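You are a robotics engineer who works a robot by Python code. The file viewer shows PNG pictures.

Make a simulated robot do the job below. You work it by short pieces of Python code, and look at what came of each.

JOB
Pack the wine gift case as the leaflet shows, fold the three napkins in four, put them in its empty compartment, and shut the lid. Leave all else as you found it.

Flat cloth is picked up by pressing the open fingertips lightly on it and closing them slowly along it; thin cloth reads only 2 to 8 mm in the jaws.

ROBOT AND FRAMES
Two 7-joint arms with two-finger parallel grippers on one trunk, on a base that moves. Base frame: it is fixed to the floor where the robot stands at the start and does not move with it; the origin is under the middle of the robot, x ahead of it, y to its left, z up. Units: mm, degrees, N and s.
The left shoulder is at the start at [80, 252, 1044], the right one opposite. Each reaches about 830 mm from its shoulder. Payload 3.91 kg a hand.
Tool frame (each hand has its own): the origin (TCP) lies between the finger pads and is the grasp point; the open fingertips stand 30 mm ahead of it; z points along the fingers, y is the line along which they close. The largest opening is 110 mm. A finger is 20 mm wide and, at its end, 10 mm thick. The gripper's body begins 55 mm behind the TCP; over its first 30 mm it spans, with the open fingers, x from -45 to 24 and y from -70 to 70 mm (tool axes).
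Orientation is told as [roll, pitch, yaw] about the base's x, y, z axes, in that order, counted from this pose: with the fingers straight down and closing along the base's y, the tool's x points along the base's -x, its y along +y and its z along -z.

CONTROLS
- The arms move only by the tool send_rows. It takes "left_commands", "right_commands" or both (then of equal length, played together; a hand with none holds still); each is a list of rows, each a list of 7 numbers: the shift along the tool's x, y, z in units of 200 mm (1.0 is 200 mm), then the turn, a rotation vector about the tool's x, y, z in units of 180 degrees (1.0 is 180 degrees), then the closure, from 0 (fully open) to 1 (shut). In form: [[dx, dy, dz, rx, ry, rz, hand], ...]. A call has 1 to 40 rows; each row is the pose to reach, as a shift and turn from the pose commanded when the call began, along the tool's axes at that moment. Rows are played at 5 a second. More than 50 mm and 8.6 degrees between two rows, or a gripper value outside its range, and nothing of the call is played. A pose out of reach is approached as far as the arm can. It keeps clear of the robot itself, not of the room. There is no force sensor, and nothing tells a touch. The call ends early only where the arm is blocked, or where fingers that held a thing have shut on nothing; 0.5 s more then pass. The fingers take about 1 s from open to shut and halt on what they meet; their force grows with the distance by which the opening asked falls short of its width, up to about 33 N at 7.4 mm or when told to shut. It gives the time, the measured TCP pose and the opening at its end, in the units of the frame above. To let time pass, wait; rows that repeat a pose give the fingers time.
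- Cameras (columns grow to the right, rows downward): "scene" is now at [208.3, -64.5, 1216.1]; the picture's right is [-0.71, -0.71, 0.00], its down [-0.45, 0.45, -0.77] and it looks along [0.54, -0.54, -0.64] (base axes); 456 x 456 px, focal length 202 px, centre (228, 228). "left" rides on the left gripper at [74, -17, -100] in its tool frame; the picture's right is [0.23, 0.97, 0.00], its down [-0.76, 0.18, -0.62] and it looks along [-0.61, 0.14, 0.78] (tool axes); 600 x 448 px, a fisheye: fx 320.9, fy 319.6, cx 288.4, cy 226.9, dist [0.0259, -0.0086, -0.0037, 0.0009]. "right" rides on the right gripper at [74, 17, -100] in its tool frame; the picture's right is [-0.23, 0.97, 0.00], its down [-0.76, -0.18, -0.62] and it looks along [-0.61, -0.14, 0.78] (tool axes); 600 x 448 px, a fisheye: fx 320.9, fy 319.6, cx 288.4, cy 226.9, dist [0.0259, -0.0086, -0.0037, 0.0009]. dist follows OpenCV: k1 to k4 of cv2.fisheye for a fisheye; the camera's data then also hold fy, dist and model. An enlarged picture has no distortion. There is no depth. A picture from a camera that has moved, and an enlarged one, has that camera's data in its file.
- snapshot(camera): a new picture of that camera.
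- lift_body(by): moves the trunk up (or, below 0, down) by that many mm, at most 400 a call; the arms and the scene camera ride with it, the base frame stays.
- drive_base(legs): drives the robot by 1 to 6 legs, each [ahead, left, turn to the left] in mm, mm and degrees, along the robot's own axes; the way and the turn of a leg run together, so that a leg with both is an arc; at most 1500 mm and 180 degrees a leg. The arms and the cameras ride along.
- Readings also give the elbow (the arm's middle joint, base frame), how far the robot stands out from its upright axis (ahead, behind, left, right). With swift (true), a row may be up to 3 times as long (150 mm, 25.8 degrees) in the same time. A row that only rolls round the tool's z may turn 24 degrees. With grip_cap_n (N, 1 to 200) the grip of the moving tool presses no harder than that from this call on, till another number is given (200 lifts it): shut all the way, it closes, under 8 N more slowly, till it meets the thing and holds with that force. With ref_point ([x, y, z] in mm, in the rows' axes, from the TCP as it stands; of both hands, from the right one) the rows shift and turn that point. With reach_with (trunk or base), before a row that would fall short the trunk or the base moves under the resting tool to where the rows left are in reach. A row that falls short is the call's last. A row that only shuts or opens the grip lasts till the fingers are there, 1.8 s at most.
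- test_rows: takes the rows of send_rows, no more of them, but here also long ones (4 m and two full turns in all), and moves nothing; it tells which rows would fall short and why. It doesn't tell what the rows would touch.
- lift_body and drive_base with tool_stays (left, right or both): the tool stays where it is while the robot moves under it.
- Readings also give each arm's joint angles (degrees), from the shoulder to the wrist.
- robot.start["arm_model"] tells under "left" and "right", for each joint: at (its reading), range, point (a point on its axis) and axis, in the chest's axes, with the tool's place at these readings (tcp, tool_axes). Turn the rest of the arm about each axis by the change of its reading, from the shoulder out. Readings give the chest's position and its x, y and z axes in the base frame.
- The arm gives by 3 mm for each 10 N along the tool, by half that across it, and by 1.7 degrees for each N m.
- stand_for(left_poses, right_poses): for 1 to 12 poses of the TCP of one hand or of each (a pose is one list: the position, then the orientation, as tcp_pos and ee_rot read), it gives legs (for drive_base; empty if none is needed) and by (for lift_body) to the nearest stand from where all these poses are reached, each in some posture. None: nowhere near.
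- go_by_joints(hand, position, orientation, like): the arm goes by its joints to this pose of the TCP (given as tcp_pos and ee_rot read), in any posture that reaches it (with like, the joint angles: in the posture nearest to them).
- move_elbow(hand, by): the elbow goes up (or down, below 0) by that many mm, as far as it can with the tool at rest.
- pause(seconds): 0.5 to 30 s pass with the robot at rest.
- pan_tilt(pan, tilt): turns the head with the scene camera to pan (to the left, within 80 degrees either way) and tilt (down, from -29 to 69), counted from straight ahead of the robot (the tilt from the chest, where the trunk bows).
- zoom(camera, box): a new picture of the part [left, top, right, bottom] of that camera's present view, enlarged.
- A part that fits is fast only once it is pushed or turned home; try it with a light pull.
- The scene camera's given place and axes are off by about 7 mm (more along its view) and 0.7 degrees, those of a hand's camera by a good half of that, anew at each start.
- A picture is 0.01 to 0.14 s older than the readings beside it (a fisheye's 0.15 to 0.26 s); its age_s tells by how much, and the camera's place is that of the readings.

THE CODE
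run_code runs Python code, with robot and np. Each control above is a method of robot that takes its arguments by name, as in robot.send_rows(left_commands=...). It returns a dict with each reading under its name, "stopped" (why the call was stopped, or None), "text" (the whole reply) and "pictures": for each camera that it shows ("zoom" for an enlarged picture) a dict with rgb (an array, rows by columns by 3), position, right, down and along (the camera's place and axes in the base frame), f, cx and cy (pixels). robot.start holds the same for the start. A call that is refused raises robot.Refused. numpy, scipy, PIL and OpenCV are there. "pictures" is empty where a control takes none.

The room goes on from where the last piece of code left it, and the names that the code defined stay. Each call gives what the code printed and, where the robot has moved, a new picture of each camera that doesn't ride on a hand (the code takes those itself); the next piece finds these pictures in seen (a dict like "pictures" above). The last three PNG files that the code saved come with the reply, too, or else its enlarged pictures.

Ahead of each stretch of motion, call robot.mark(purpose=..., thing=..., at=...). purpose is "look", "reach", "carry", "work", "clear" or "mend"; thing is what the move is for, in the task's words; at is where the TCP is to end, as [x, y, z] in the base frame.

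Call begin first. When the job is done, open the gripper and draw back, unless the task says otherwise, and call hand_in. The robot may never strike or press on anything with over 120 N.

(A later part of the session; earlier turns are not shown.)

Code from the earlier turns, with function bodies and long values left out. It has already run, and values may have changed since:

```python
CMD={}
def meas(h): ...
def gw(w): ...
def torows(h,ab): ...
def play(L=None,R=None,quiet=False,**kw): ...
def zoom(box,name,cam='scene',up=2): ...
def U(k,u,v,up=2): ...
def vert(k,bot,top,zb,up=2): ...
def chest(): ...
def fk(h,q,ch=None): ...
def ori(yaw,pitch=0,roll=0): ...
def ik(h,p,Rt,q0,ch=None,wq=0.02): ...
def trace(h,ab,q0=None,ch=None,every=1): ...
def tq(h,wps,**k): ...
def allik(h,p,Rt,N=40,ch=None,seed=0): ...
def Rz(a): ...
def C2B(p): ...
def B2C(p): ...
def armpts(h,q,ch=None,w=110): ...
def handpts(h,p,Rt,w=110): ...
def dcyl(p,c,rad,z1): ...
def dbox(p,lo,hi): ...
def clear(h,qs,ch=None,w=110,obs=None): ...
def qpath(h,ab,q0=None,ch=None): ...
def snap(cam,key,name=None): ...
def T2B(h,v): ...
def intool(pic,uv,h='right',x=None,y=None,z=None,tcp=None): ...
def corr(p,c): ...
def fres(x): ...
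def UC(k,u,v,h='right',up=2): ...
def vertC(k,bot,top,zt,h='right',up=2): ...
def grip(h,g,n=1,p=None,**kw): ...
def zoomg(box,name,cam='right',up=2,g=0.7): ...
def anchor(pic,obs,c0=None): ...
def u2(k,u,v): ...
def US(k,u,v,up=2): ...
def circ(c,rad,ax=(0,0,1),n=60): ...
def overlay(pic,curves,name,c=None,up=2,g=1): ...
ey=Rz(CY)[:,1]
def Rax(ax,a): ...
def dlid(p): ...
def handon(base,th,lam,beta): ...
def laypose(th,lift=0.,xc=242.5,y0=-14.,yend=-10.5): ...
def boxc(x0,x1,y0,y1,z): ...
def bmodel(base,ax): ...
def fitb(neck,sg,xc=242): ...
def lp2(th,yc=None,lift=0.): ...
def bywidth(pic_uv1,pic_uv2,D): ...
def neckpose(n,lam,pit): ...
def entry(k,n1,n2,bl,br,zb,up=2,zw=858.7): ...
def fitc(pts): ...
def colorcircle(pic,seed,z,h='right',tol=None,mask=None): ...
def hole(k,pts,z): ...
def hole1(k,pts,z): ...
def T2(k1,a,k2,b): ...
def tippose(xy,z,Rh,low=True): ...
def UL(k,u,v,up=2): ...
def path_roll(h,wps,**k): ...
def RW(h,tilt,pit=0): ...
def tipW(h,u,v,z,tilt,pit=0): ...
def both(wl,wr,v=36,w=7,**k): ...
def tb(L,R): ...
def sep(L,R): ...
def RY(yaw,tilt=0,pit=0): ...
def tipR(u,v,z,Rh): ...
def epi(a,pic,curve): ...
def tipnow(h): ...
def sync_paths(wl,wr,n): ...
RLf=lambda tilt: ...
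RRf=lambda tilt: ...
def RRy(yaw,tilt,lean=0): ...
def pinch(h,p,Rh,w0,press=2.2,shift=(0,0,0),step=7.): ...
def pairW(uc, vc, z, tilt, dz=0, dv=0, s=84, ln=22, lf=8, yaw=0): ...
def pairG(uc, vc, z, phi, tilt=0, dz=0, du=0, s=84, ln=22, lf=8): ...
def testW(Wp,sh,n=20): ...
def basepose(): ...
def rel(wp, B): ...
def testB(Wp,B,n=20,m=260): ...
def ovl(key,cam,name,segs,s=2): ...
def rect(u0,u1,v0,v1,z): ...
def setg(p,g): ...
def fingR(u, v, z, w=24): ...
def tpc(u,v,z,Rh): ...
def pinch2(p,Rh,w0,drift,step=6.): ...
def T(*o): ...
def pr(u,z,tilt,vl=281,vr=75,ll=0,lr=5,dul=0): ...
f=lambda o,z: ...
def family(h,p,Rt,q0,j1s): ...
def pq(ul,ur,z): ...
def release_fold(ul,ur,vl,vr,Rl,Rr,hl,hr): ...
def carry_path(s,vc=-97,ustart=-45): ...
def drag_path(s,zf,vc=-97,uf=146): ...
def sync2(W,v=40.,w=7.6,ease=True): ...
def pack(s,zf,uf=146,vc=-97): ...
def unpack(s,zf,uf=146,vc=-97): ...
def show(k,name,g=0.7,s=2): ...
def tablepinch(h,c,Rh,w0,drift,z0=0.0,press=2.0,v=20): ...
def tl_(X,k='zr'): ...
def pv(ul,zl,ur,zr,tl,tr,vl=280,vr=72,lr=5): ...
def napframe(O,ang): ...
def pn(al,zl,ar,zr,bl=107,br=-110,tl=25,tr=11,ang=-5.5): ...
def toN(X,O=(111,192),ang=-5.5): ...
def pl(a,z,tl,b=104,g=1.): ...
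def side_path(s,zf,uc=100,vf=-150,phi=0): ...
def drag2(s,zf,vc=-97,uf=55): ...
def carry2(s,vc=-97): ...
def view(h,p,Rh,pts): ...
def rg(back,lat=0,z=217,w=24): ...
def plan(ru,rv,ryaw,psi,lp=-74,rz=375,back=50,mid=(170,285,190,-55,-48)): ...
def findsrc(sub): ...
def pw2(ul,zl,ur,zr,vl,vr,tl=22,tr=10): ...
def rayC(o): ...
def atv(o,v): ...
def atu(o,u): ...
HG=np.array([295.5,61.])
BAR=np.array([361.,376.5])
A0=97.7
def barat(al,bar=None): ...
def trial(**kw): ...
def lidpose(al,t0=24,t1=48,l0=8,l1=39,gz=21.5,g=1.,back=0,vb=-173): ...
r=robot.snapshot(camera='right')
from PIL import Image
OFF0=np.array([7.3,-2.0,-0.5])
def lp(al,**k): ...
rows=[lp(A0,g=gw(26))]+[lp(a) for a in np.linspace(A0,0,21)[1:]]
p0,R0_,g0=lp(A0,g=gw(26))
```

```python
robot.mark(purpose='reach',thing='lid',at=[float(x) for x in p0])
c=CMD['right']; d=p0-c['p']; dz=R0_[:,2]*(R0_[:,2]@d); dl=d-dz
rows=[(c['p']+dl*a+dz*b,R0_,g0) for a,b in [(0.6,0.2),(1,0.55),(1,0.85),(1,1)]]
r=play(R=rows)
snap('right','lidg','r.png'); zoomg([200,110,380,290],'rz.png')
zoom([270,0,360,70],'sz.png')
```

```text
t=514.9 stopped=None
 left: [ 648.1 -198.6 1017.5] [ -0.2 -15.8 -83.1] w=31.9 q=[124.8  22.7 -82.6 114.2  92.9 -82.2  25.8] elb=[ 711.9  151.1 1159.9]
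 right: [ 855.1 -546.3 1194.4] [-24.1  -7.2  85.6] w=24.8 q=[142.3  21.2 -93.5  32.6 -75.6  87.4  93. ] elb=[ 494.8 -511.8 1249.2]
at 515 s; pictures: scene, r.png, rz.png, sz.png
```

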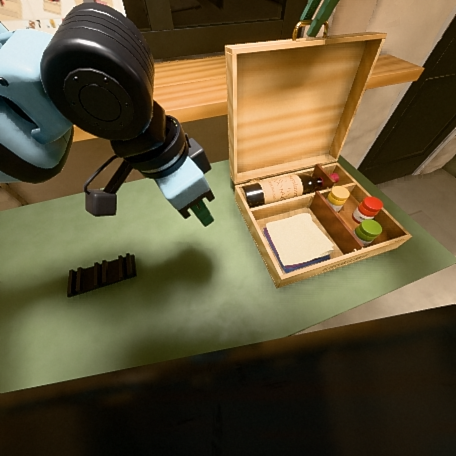

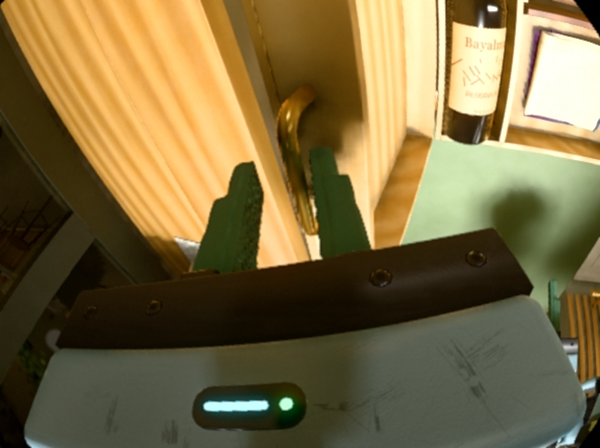

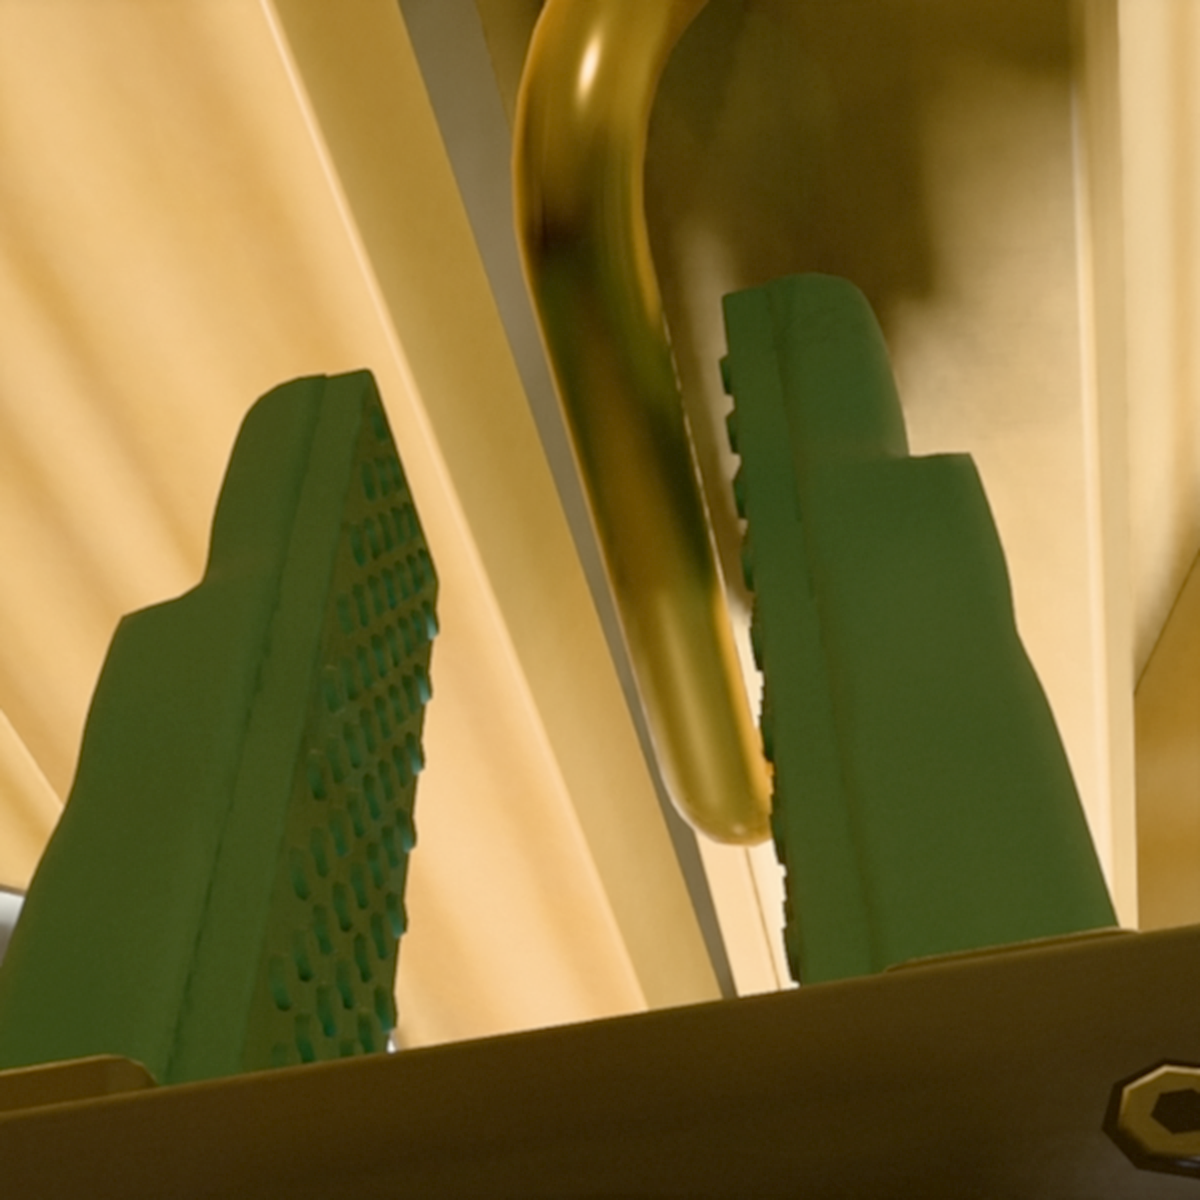

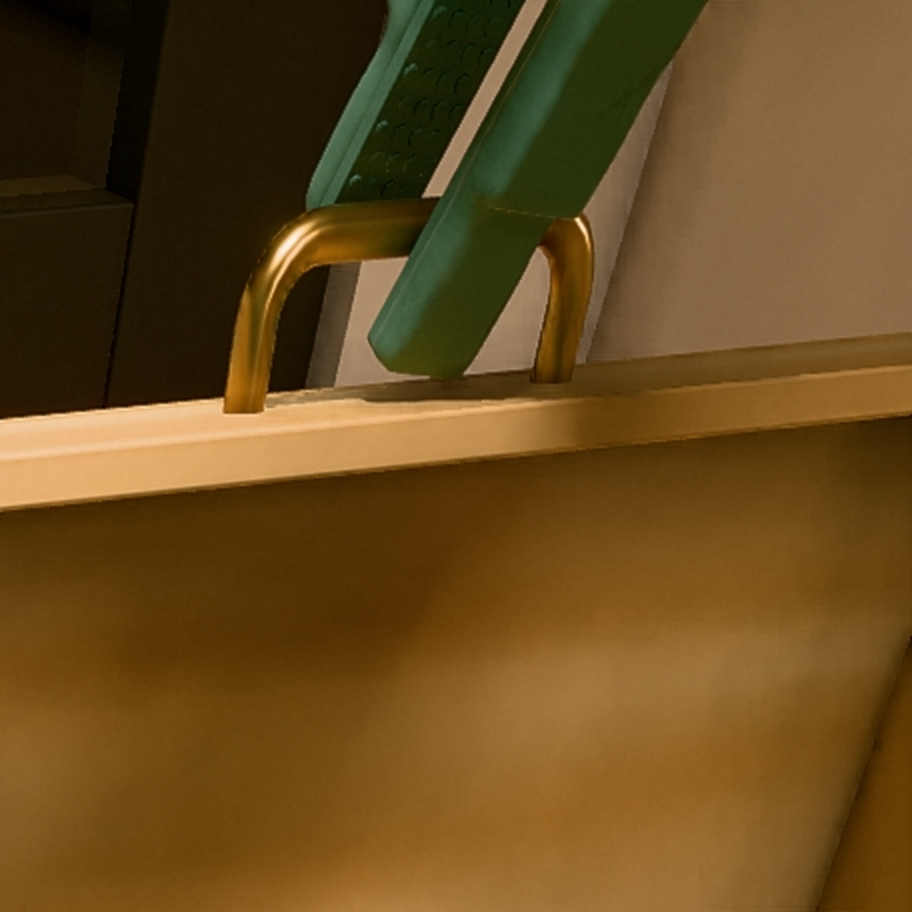

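```python
pz=zoomg([200,110,380,290],'rz.png')
p,Rm=meas('right')
cam=Rm.T@(np.array(pz['position'])-p); print(cam, pz['f'],pz['cx'],pz['cy'],pz['rgb'].shape)
def rayt(u,v,s=pz['rgb'].shape[0]/1200):
    d=np.array(pz['along'])+np.array(pz['right'])*(u*s-pz['cx'])/pz['f']+np.array(pz['down'])*(v*s-pz['cy'])/pz['f']; return Rm.T@d
for nm,(u,v) in dict(nearTip=(723,295),farTip=(372,371),farTip2=(438,582)).items():
    d=rayt(u,v); print(nm,cam+d*(30-cam[2])/d[2])
for nm,(u,v) in dict(l1=(555,360),r1=(670,360),l2=(610,600),r2=(720,590)).items():
    d=rayt(u,v); print(nm,[np.round(cam+d*(z-cam[2])/d[2],1) for z in (18,22,26)])
```

```text
[ 73.5  17.2 -99.7] 998.5 294.2 393.2 (600, 600, 3)
nearTip [13.3 12.5 30. ]
farTip [ 13.3 -12.9  30. ]
farTip2 [ -4.9 -13.2  30. ]
l1 [array([16.9,  1.6, 18. ]), array([15.,  1., 22.]), array([13.1,  0.5, 26. ])]
r1 [array([15.2,  8.8, 18. ]), array([13.3,  8.5, 22. ]), array([11.3,  8.2, 26. ])]
l2 [array([-1.8,  0.9, 18. ]), array([-4.4,  0.4, 22. ]), array([-6.9, -0.2, 26. ])]
r2 [array([-2.7,  8.6, 18. ]), array([-5.3,  8.3, 22. ]), array([-7.9,  8. , 26. ])]
at 515 s; pictures: rz.png
```

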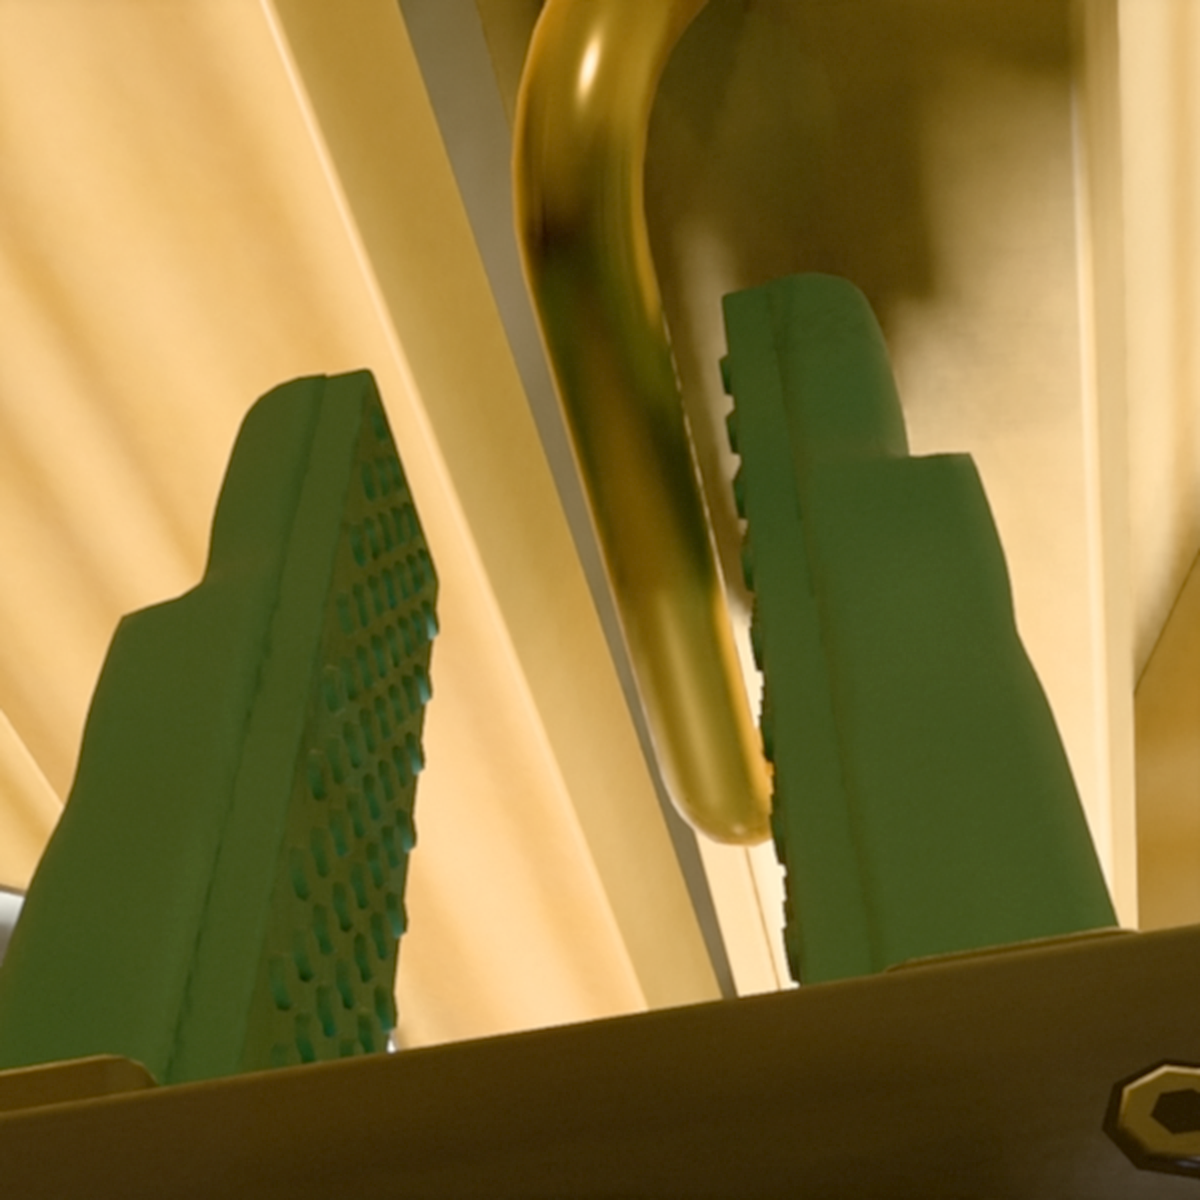

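```python
ps=zoom([285,5,345,55],'sz.png')
H_,W_=ps['rgb'].shape[:2]; im=Image.open('sz.png'); sc=im.size[0]/W_; print(im.size,W_,H_)
from PIL import ImageDraw
def prj(pb):
    d=pb-np.array(ps['position']); z=d@np.array(ps['along']); return ((ps['cx']+ps['f']*(d@np.array(ps['right']))/z)*sc,(ps['cy']+ps['f']*(d@np.array(ps['down']))/z)*sc)
dr=ImageDraw.Draw(im)
def tl(x,y,z): return p+Rm@np.array([x,y,z])
for s in (1,-1):
    for y in (12.5,20):
        pts=[prj(tl(x,s*y,z)) for x,z in [(-9,0),(-9,30),(9,30),(9,0)]]
        dr.line(pts,fill='red' if y==12.5 else 'yellow',width=1)
for z,cn in [(18,'cyan'),(22,'white'),(26,'magenta'),(30,'blue')]:
    dr.line([prj(tl(x,4.6,z+x*np.tan(np.radians(8))*sg)) for x,sg in [(-25,1),(25,1)]],fill=cn,width=1)
im.save('sz.png')
print(Rm.T@ey)
```

```text
(912, 912) 456 456
[-1.  -0.   0.1]
at 515 s; pictures: sz.png
```

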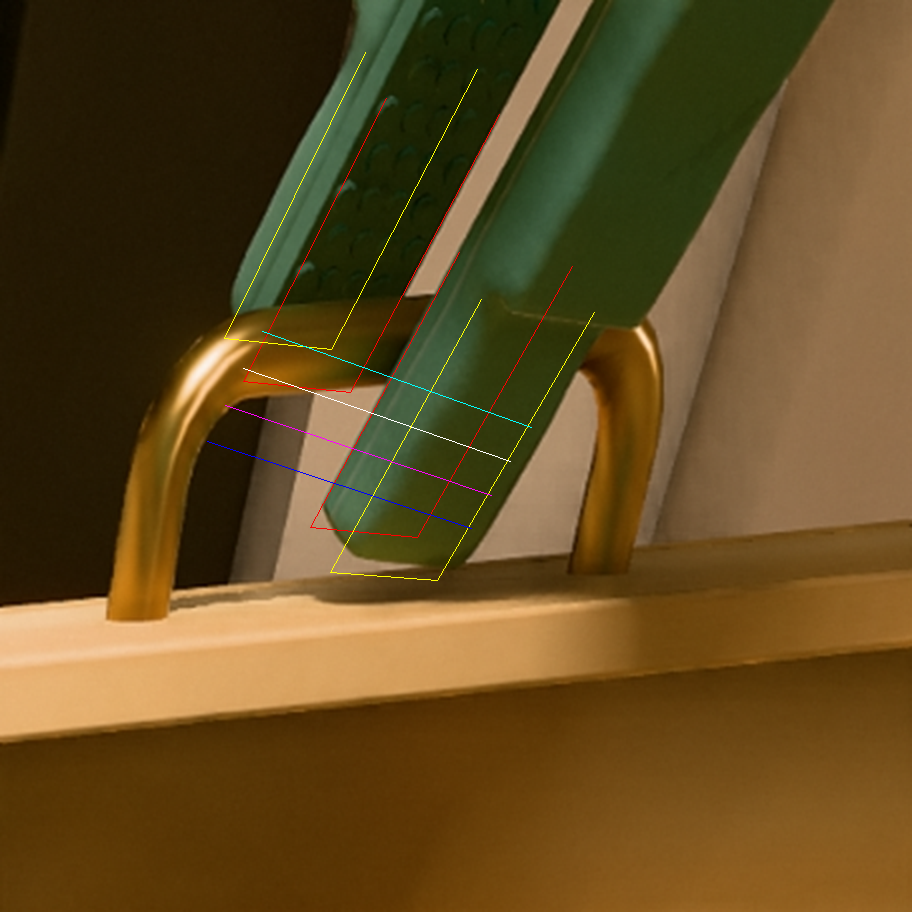

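```python
OFF0=np.array([0.7,-2.0,2.2])
p1,R1_,_=lp(A0,gz=20)
print(R1_.T@(p1-CMD['right']['p']))
rows=[(p1,R1_,1.)]+[lp(a,gz=20) for a in np.linspace(A0,0,21)[1:]]
t_=robot.test_rows(right_commands=torows('right',rows))['text']; print(t_)
robot.mark(purpose='reach',thing='lid',at=[float(x) for x in p1])
r=play(R=[(p1,R1_,gw(19)),(p1,R1_,1.)],grip_cap_n=16)
zoomg([200,110,380,290],'rz.png'); ps=zoom([285,5,345,55],'sz.png')
```

```text
[-0.7  4.9 -3.6]
every row is in reach
t=516.6 stopped=None
 left: [ 647.9 -198.5 1017.6] [ -0.1 -15.8 -83.1] w=31.9 q=[124.8  22.7 -82.6 114.2  92.9 -82.2  25.8] elb=[ 711.9  151.1 1159.9]
 right: [ 848.  -544.6 1195.4] [-24.1  -7.4  85.1] w=7.7 q=[142.8  23.9 -93.5  37.9 -75.8  87.   96.1] elb=[ 486.1 -525.  1250. ]
at 517 s; pictures: scene, rz.png, sz.png
```

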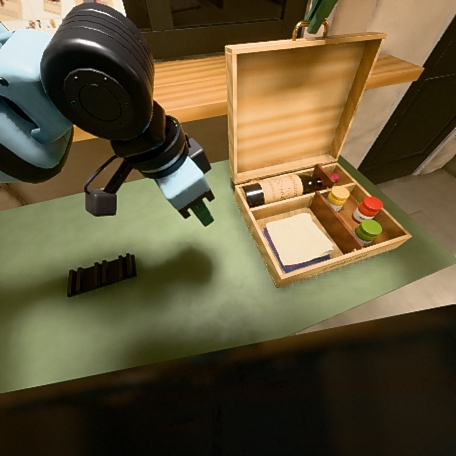

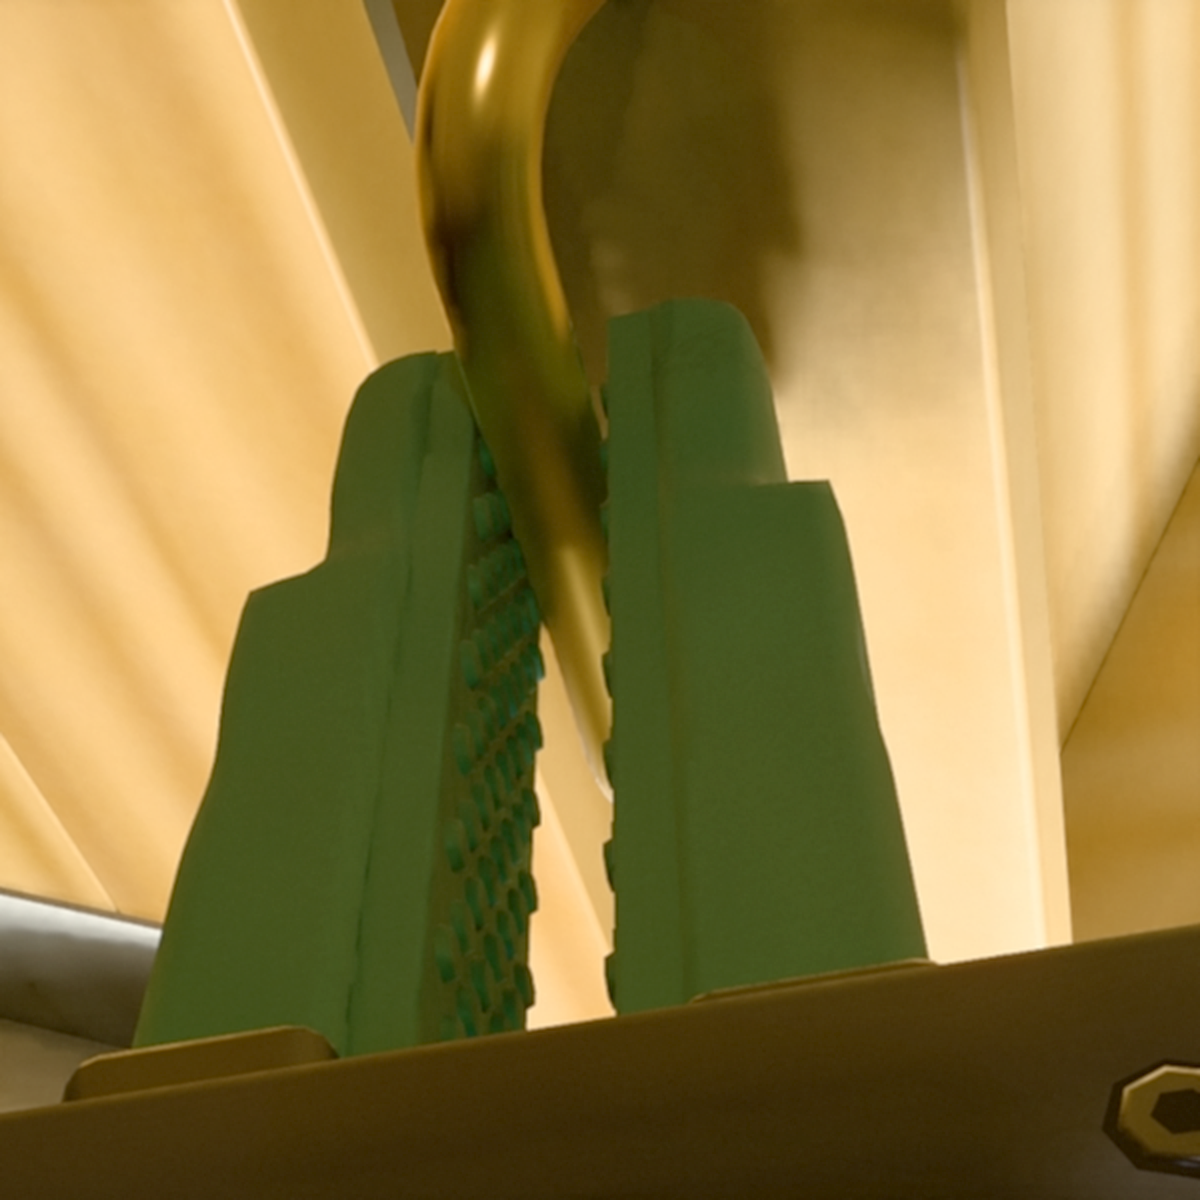

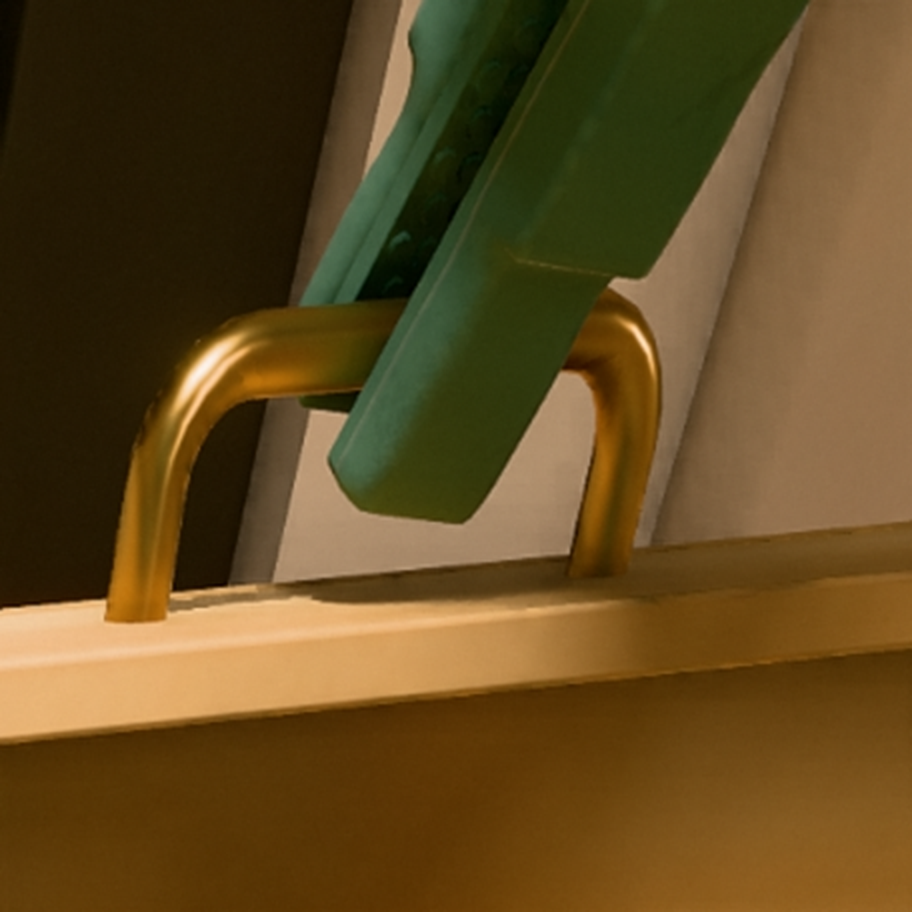

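```python
als=[96,92,86.5,80.5,74.5,68.5,62.5,56.5,50.5,45,41,39]
rows=[lp(a,gz=20) for a in als]
robot.mark(purpose='work',thing='lid',at=[float(x) for x in lp(0,gz=20)[0]])
r=play(R=rows)
snap('right','lidm','r.png'); zoomg([200,110,380,290],'rz.png'); ps=zoom([215,90,445,320],'sz.png')
```

```text
t=519.3 stopped=None
 left: [ 648.9 -198.7 1017.2] [ -0.2 -15.8 -83. ] w=31.9 q=[124.7  22.7 -82.6 114.2  92.9 -82.2  25.8] elb=[ 711.9  151.1 1159.9]
 right: [ 548.1 -509.  1092.2] [-43.  -25.1 103.9] w=7.8 q=[134.6  94.3 -86.1 127.5 -61.5  61.  102.7] elb=[ 149. -662. 1124.]
at 519 s; pictures: scene, r.png, rz.png, sz.png
```

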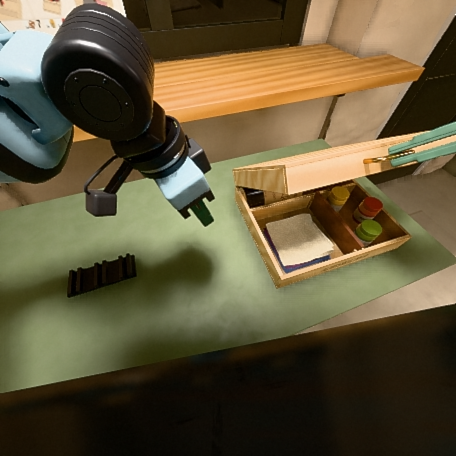

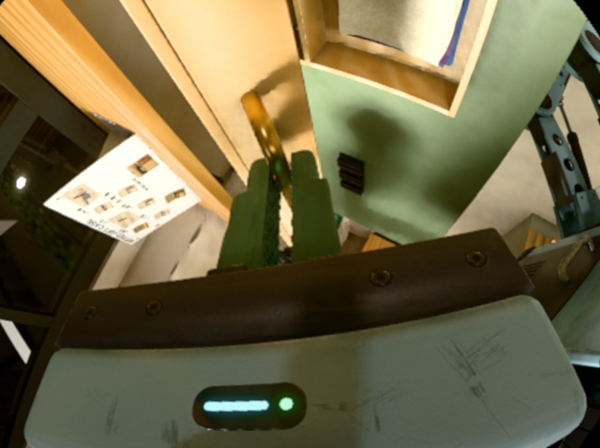

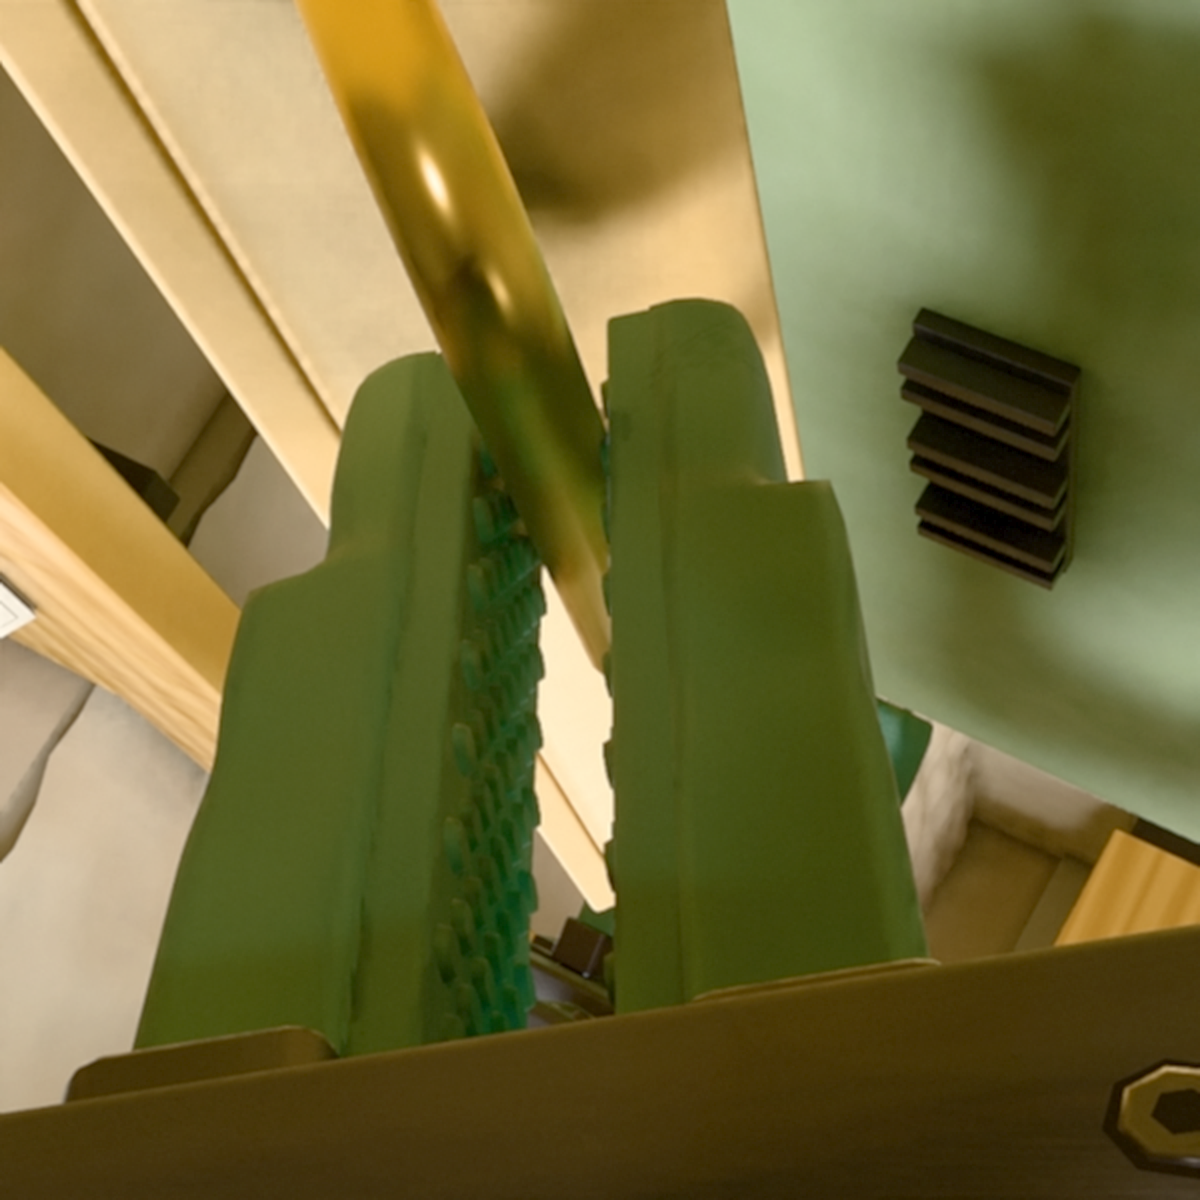

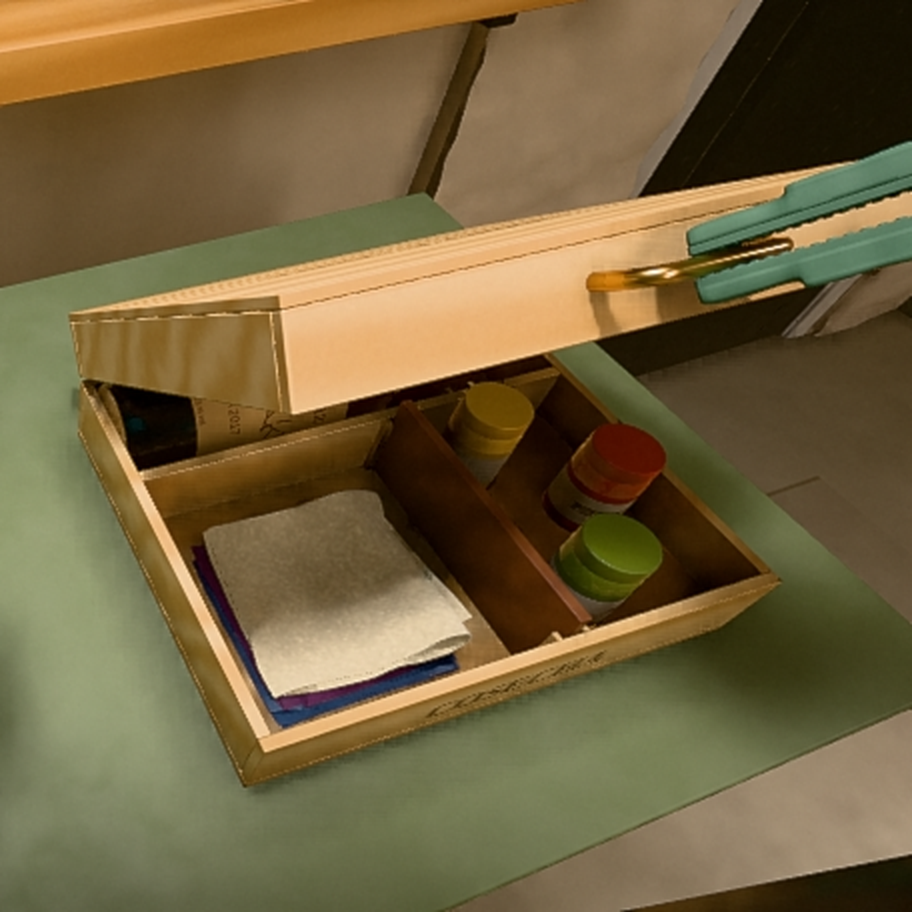

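```python
als=[37,33,28,23,18,13.5,9.5,6.2,3.7,1.9,0.7,0.0]
rows=[lp(a,gz=20) for a in als]
robot.mark(purpose='work',thing='lid',at=[float(x) for x in rows[-1][0]])
r=play(R=rows)
snap('right','lidm','r.png'); zoomg([150,30,430,310],'rz.png'); ps=zoom([245,130,445,330],'sz.png')
print(B2C(meas('right')[0]+meas('right')[1][:,2]*20), meas('right')[0]-CMD['right']['p'])
```

```text
t=522.1 stopped=None
 left: [ 648.5 -198.7 1017.3] [ -0.2 -15.8 -83. ] w=31.9 q=[124.6  22.7 -82.8 114.2  92.8 -82.   25.7] elb=[ 712.  151. 1161.]
 right: [ 461.2 -498.7  894.2] [-54.9 -24.7 113.4] w=7.7 q=[ 132.7  116.7 -127.5  133.8  -58.5   36.8   52.4] elb=[  37.9 -602.  1070.9]
[ -25.1 -171.8   85. ] [1.1 1.  1.4]
at 522 s; pictures: scene, r.png, rz.png, sz.png
```

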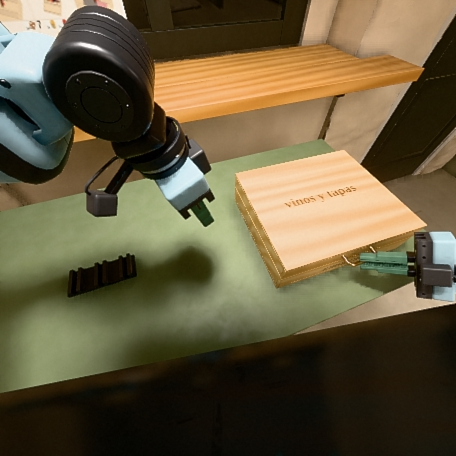

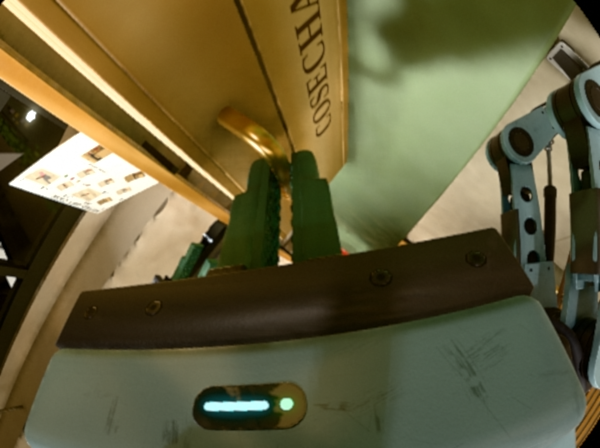

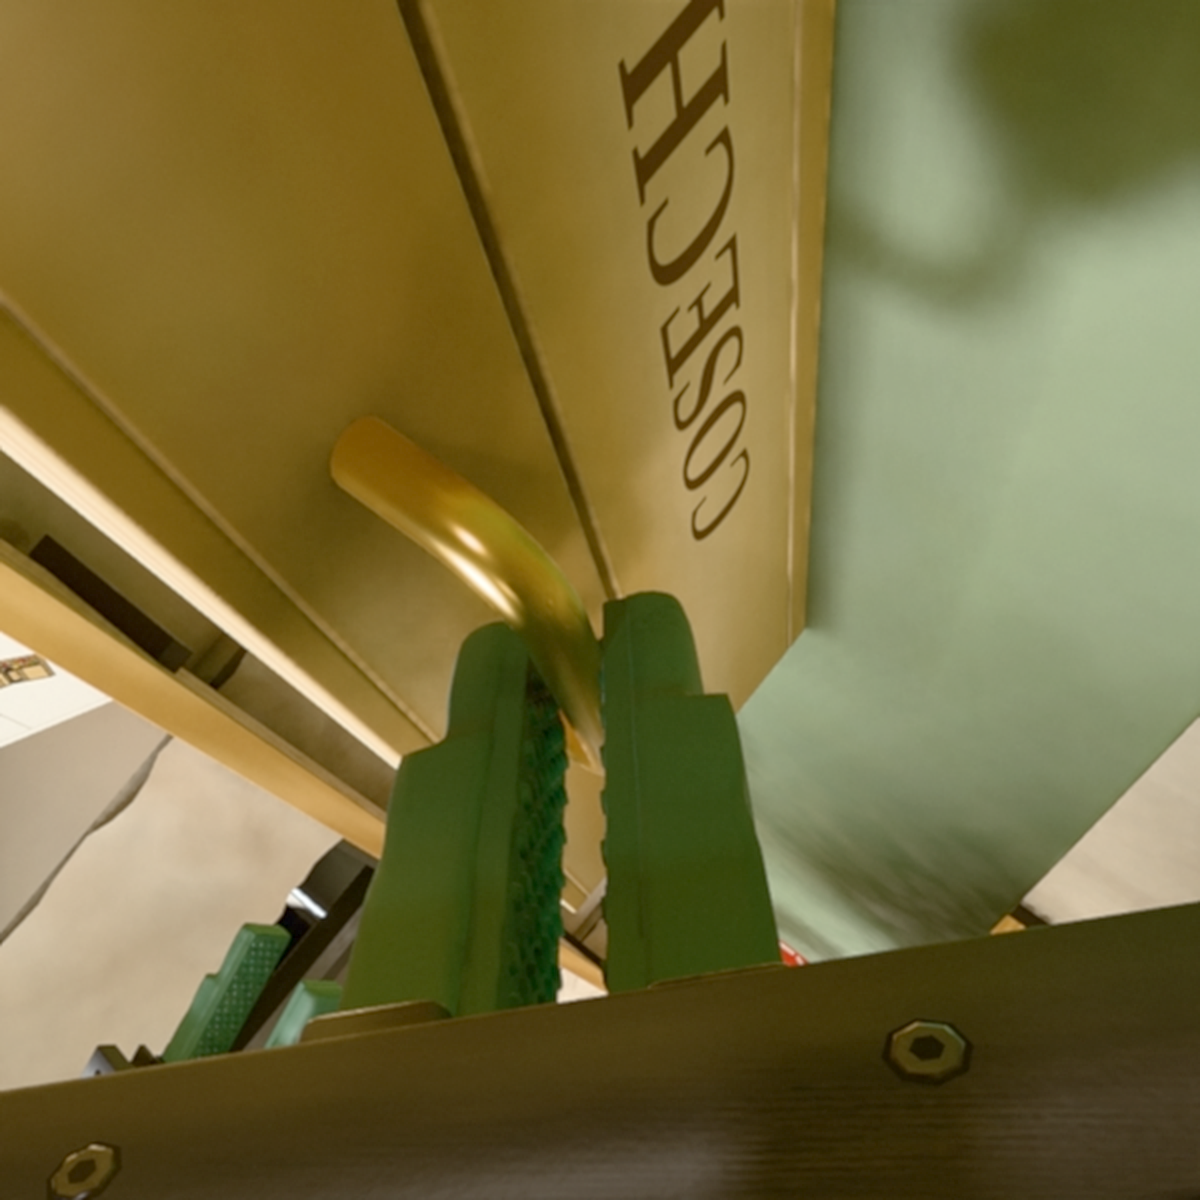

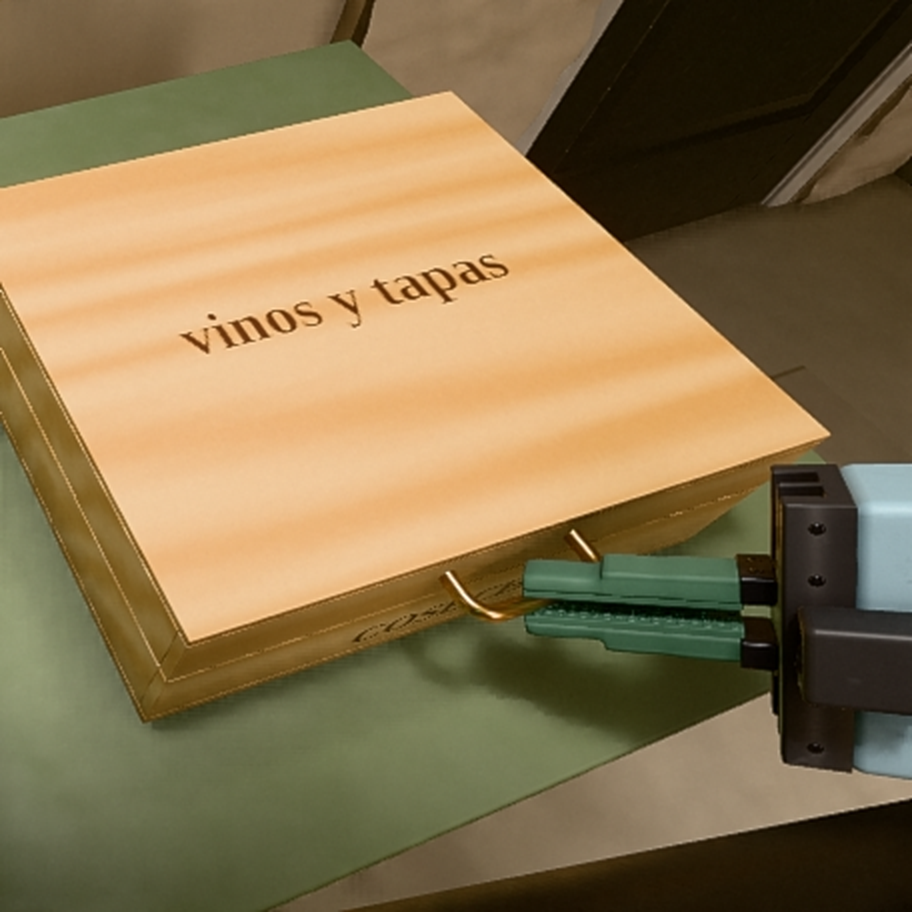

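```python
ps=zoom([228,165,308,245],'sz1.png'); ps2=zoom([250,225,320,295],'sz2.png'); pz=zoomg([210,0,330,120],'rz.png')
print(B2C(meas('right')[0]+meas('right')[1][:,2]*20), meas('right')[0]-CMD['right']['p'])
def onu(pz,u,v,U=0):
    s=pz['rgb'].shape[0]/Image.open('rz.png').size[0]
    d=np.array(pz['along'])+np.array(pz['right'])*(u*s-pz['cx'])/pz['f']+np.array(pz['down'])*(v*s-pz['cy'])/pz['f']
    o=B2C(np.array(pz['position'])); dc=B2C(np.array(pz['position'])+d)-o
    return o+dc*(U-o[0])/dc[0]
```

```text
[ -25.1 -171.8   85. ] [1.1 1.  1.4]
at 522 s; pictures: sz1.png, sz2.png, rz.png
```

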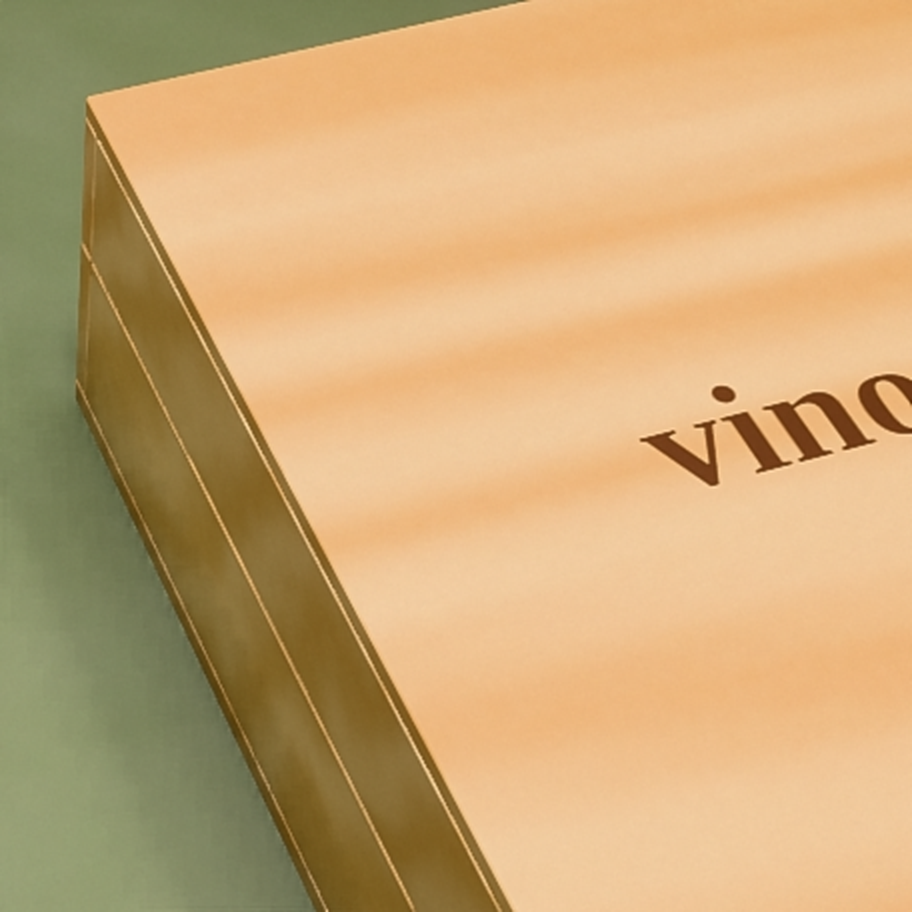

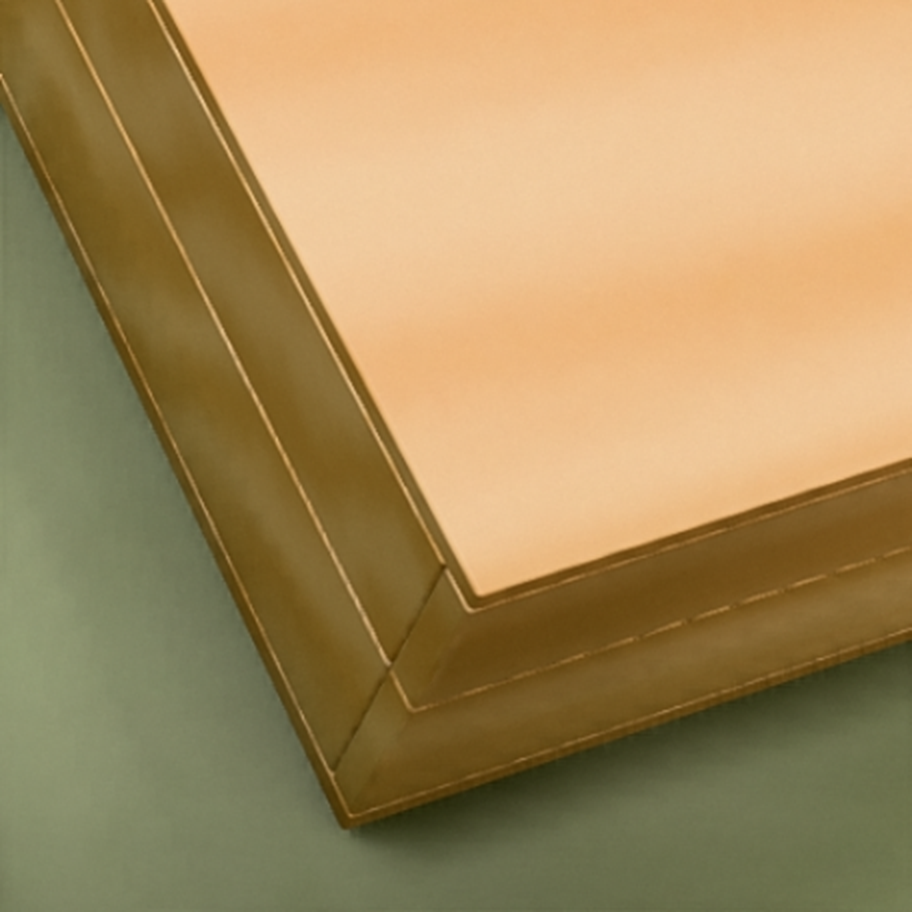

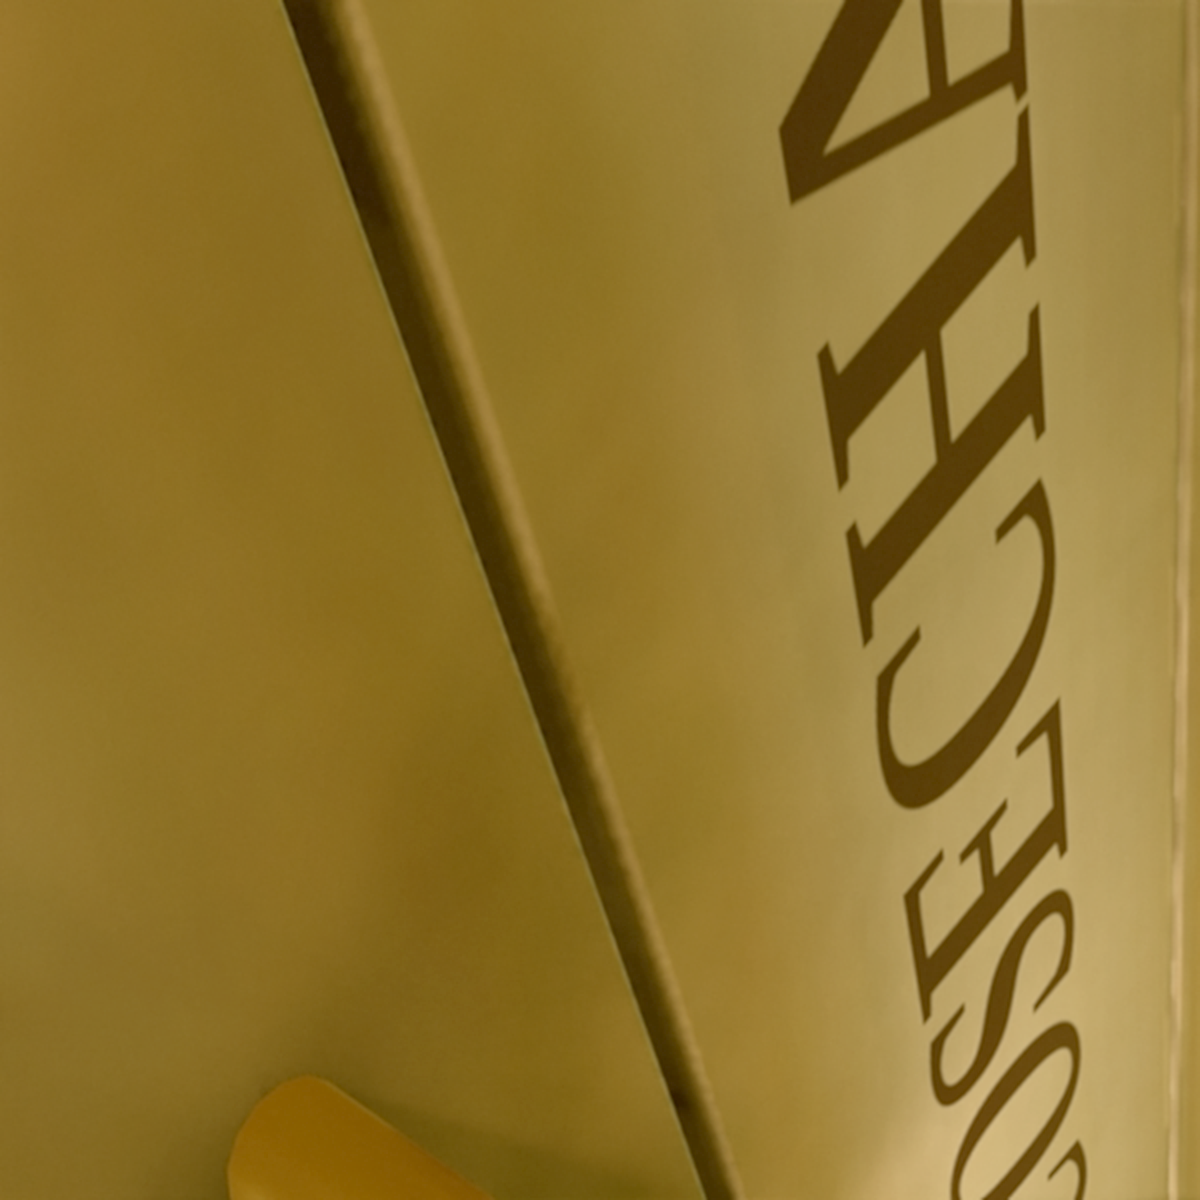

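```python
c=CMD['right']; pe,Re=c['p'].copy(),c['R'].copy()
pp=pe+np.array([0,0,-2.])
yv,zv=Re[:,1],Re[:,2]
rows1=[(pp,Re,1.)]
po=pp+yv*7
rows2=[(pp+yv*3,Re,gw(17)),(po,Re,gw(27)),(po-zv*8,Re,gw(27)),(po-zv*28,Re,gw(27))]
pf=po-zv*85+np.array([0,0,70.])-ey*30
rows3=[(po-zv*55+np.array([0,0,8.])-ey*4,Re,gw(45)),(po-zv*73+np.array([0,0,32.])-ey*15,Re,gw(70)),(po-zv*82+np.array([0,0,58.])-ey*25,Re,gw(95)),(pf,Re,0.)]
t_=robot.test_rows(right_commands=torows('right',rows1+rows2+rows3))['text']; print(t_, B2C(pf))
if t_.startswith('every row'):
    robot.mark(purpose='work',thing='lid',at=[float(x) for x in pp])
    r=play(R=rows1)
    print(B2C(meas('right')[0]+meas('right')[1][:,2]*20))
    pz=zoomg([210,0,330,120],'rz.png')
    robot.mark(purpose='clear',thing='lid',at=[float(x) for x in pf])
    cl=CMD['left']
    r=play(R=rows2+rows3,L=[(cl['p'],cl['R'],g) for g in np.linspace(cl['g'],0,9)[1:]],grip_cap_n=200)
    snap('right','end','r.png'); ps=zoom([225,130,445,330],'sz.png')
```

```text
every row is in reach [ -91.3 -269.1  201. ]
t=522.4 stopped=None
 left: [ 647.8 -198.2 1017.7] [ -0.2 -15.9 -83.1] w=31.9 q=[124.6  22.7 -82.8 114.2  92.8 -82.   25.7] elb=[ 711.9  150.8 1162.1]
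 right: [ 461.2 -498.7  894.1] [-55.2 -24.7 113.6] w=7.7 q=[ 132.9  116.6 -127.8  133.6  -58.1   36.7   51.9] elb=[  37.9 -602.9 1071.1]
off cmd right [1.1 1.  3.3]
[ -25.  -171.8   84.9]
t=524.4 stopped=None
 left: [ 648.5 -198.3 1018.2] [ -0.3 -15.9 -83. ] w=110.0 q=[124.7  22.8 -82.7 114.1  93.  -82.   25.6] elb=[ 712.  152. 1161.]
 right: [ 395.6 -574.3 1001.5] [-54.8 -24.8 113.3] w=110.0 q=[ 132.5  128.9 -100.   127.1  -44.9   66.6   53.5] elb=[ -10.9 -556.1 1069.8]
at 524 s; pictures: scene, rz.png, r.png, sz.png
```

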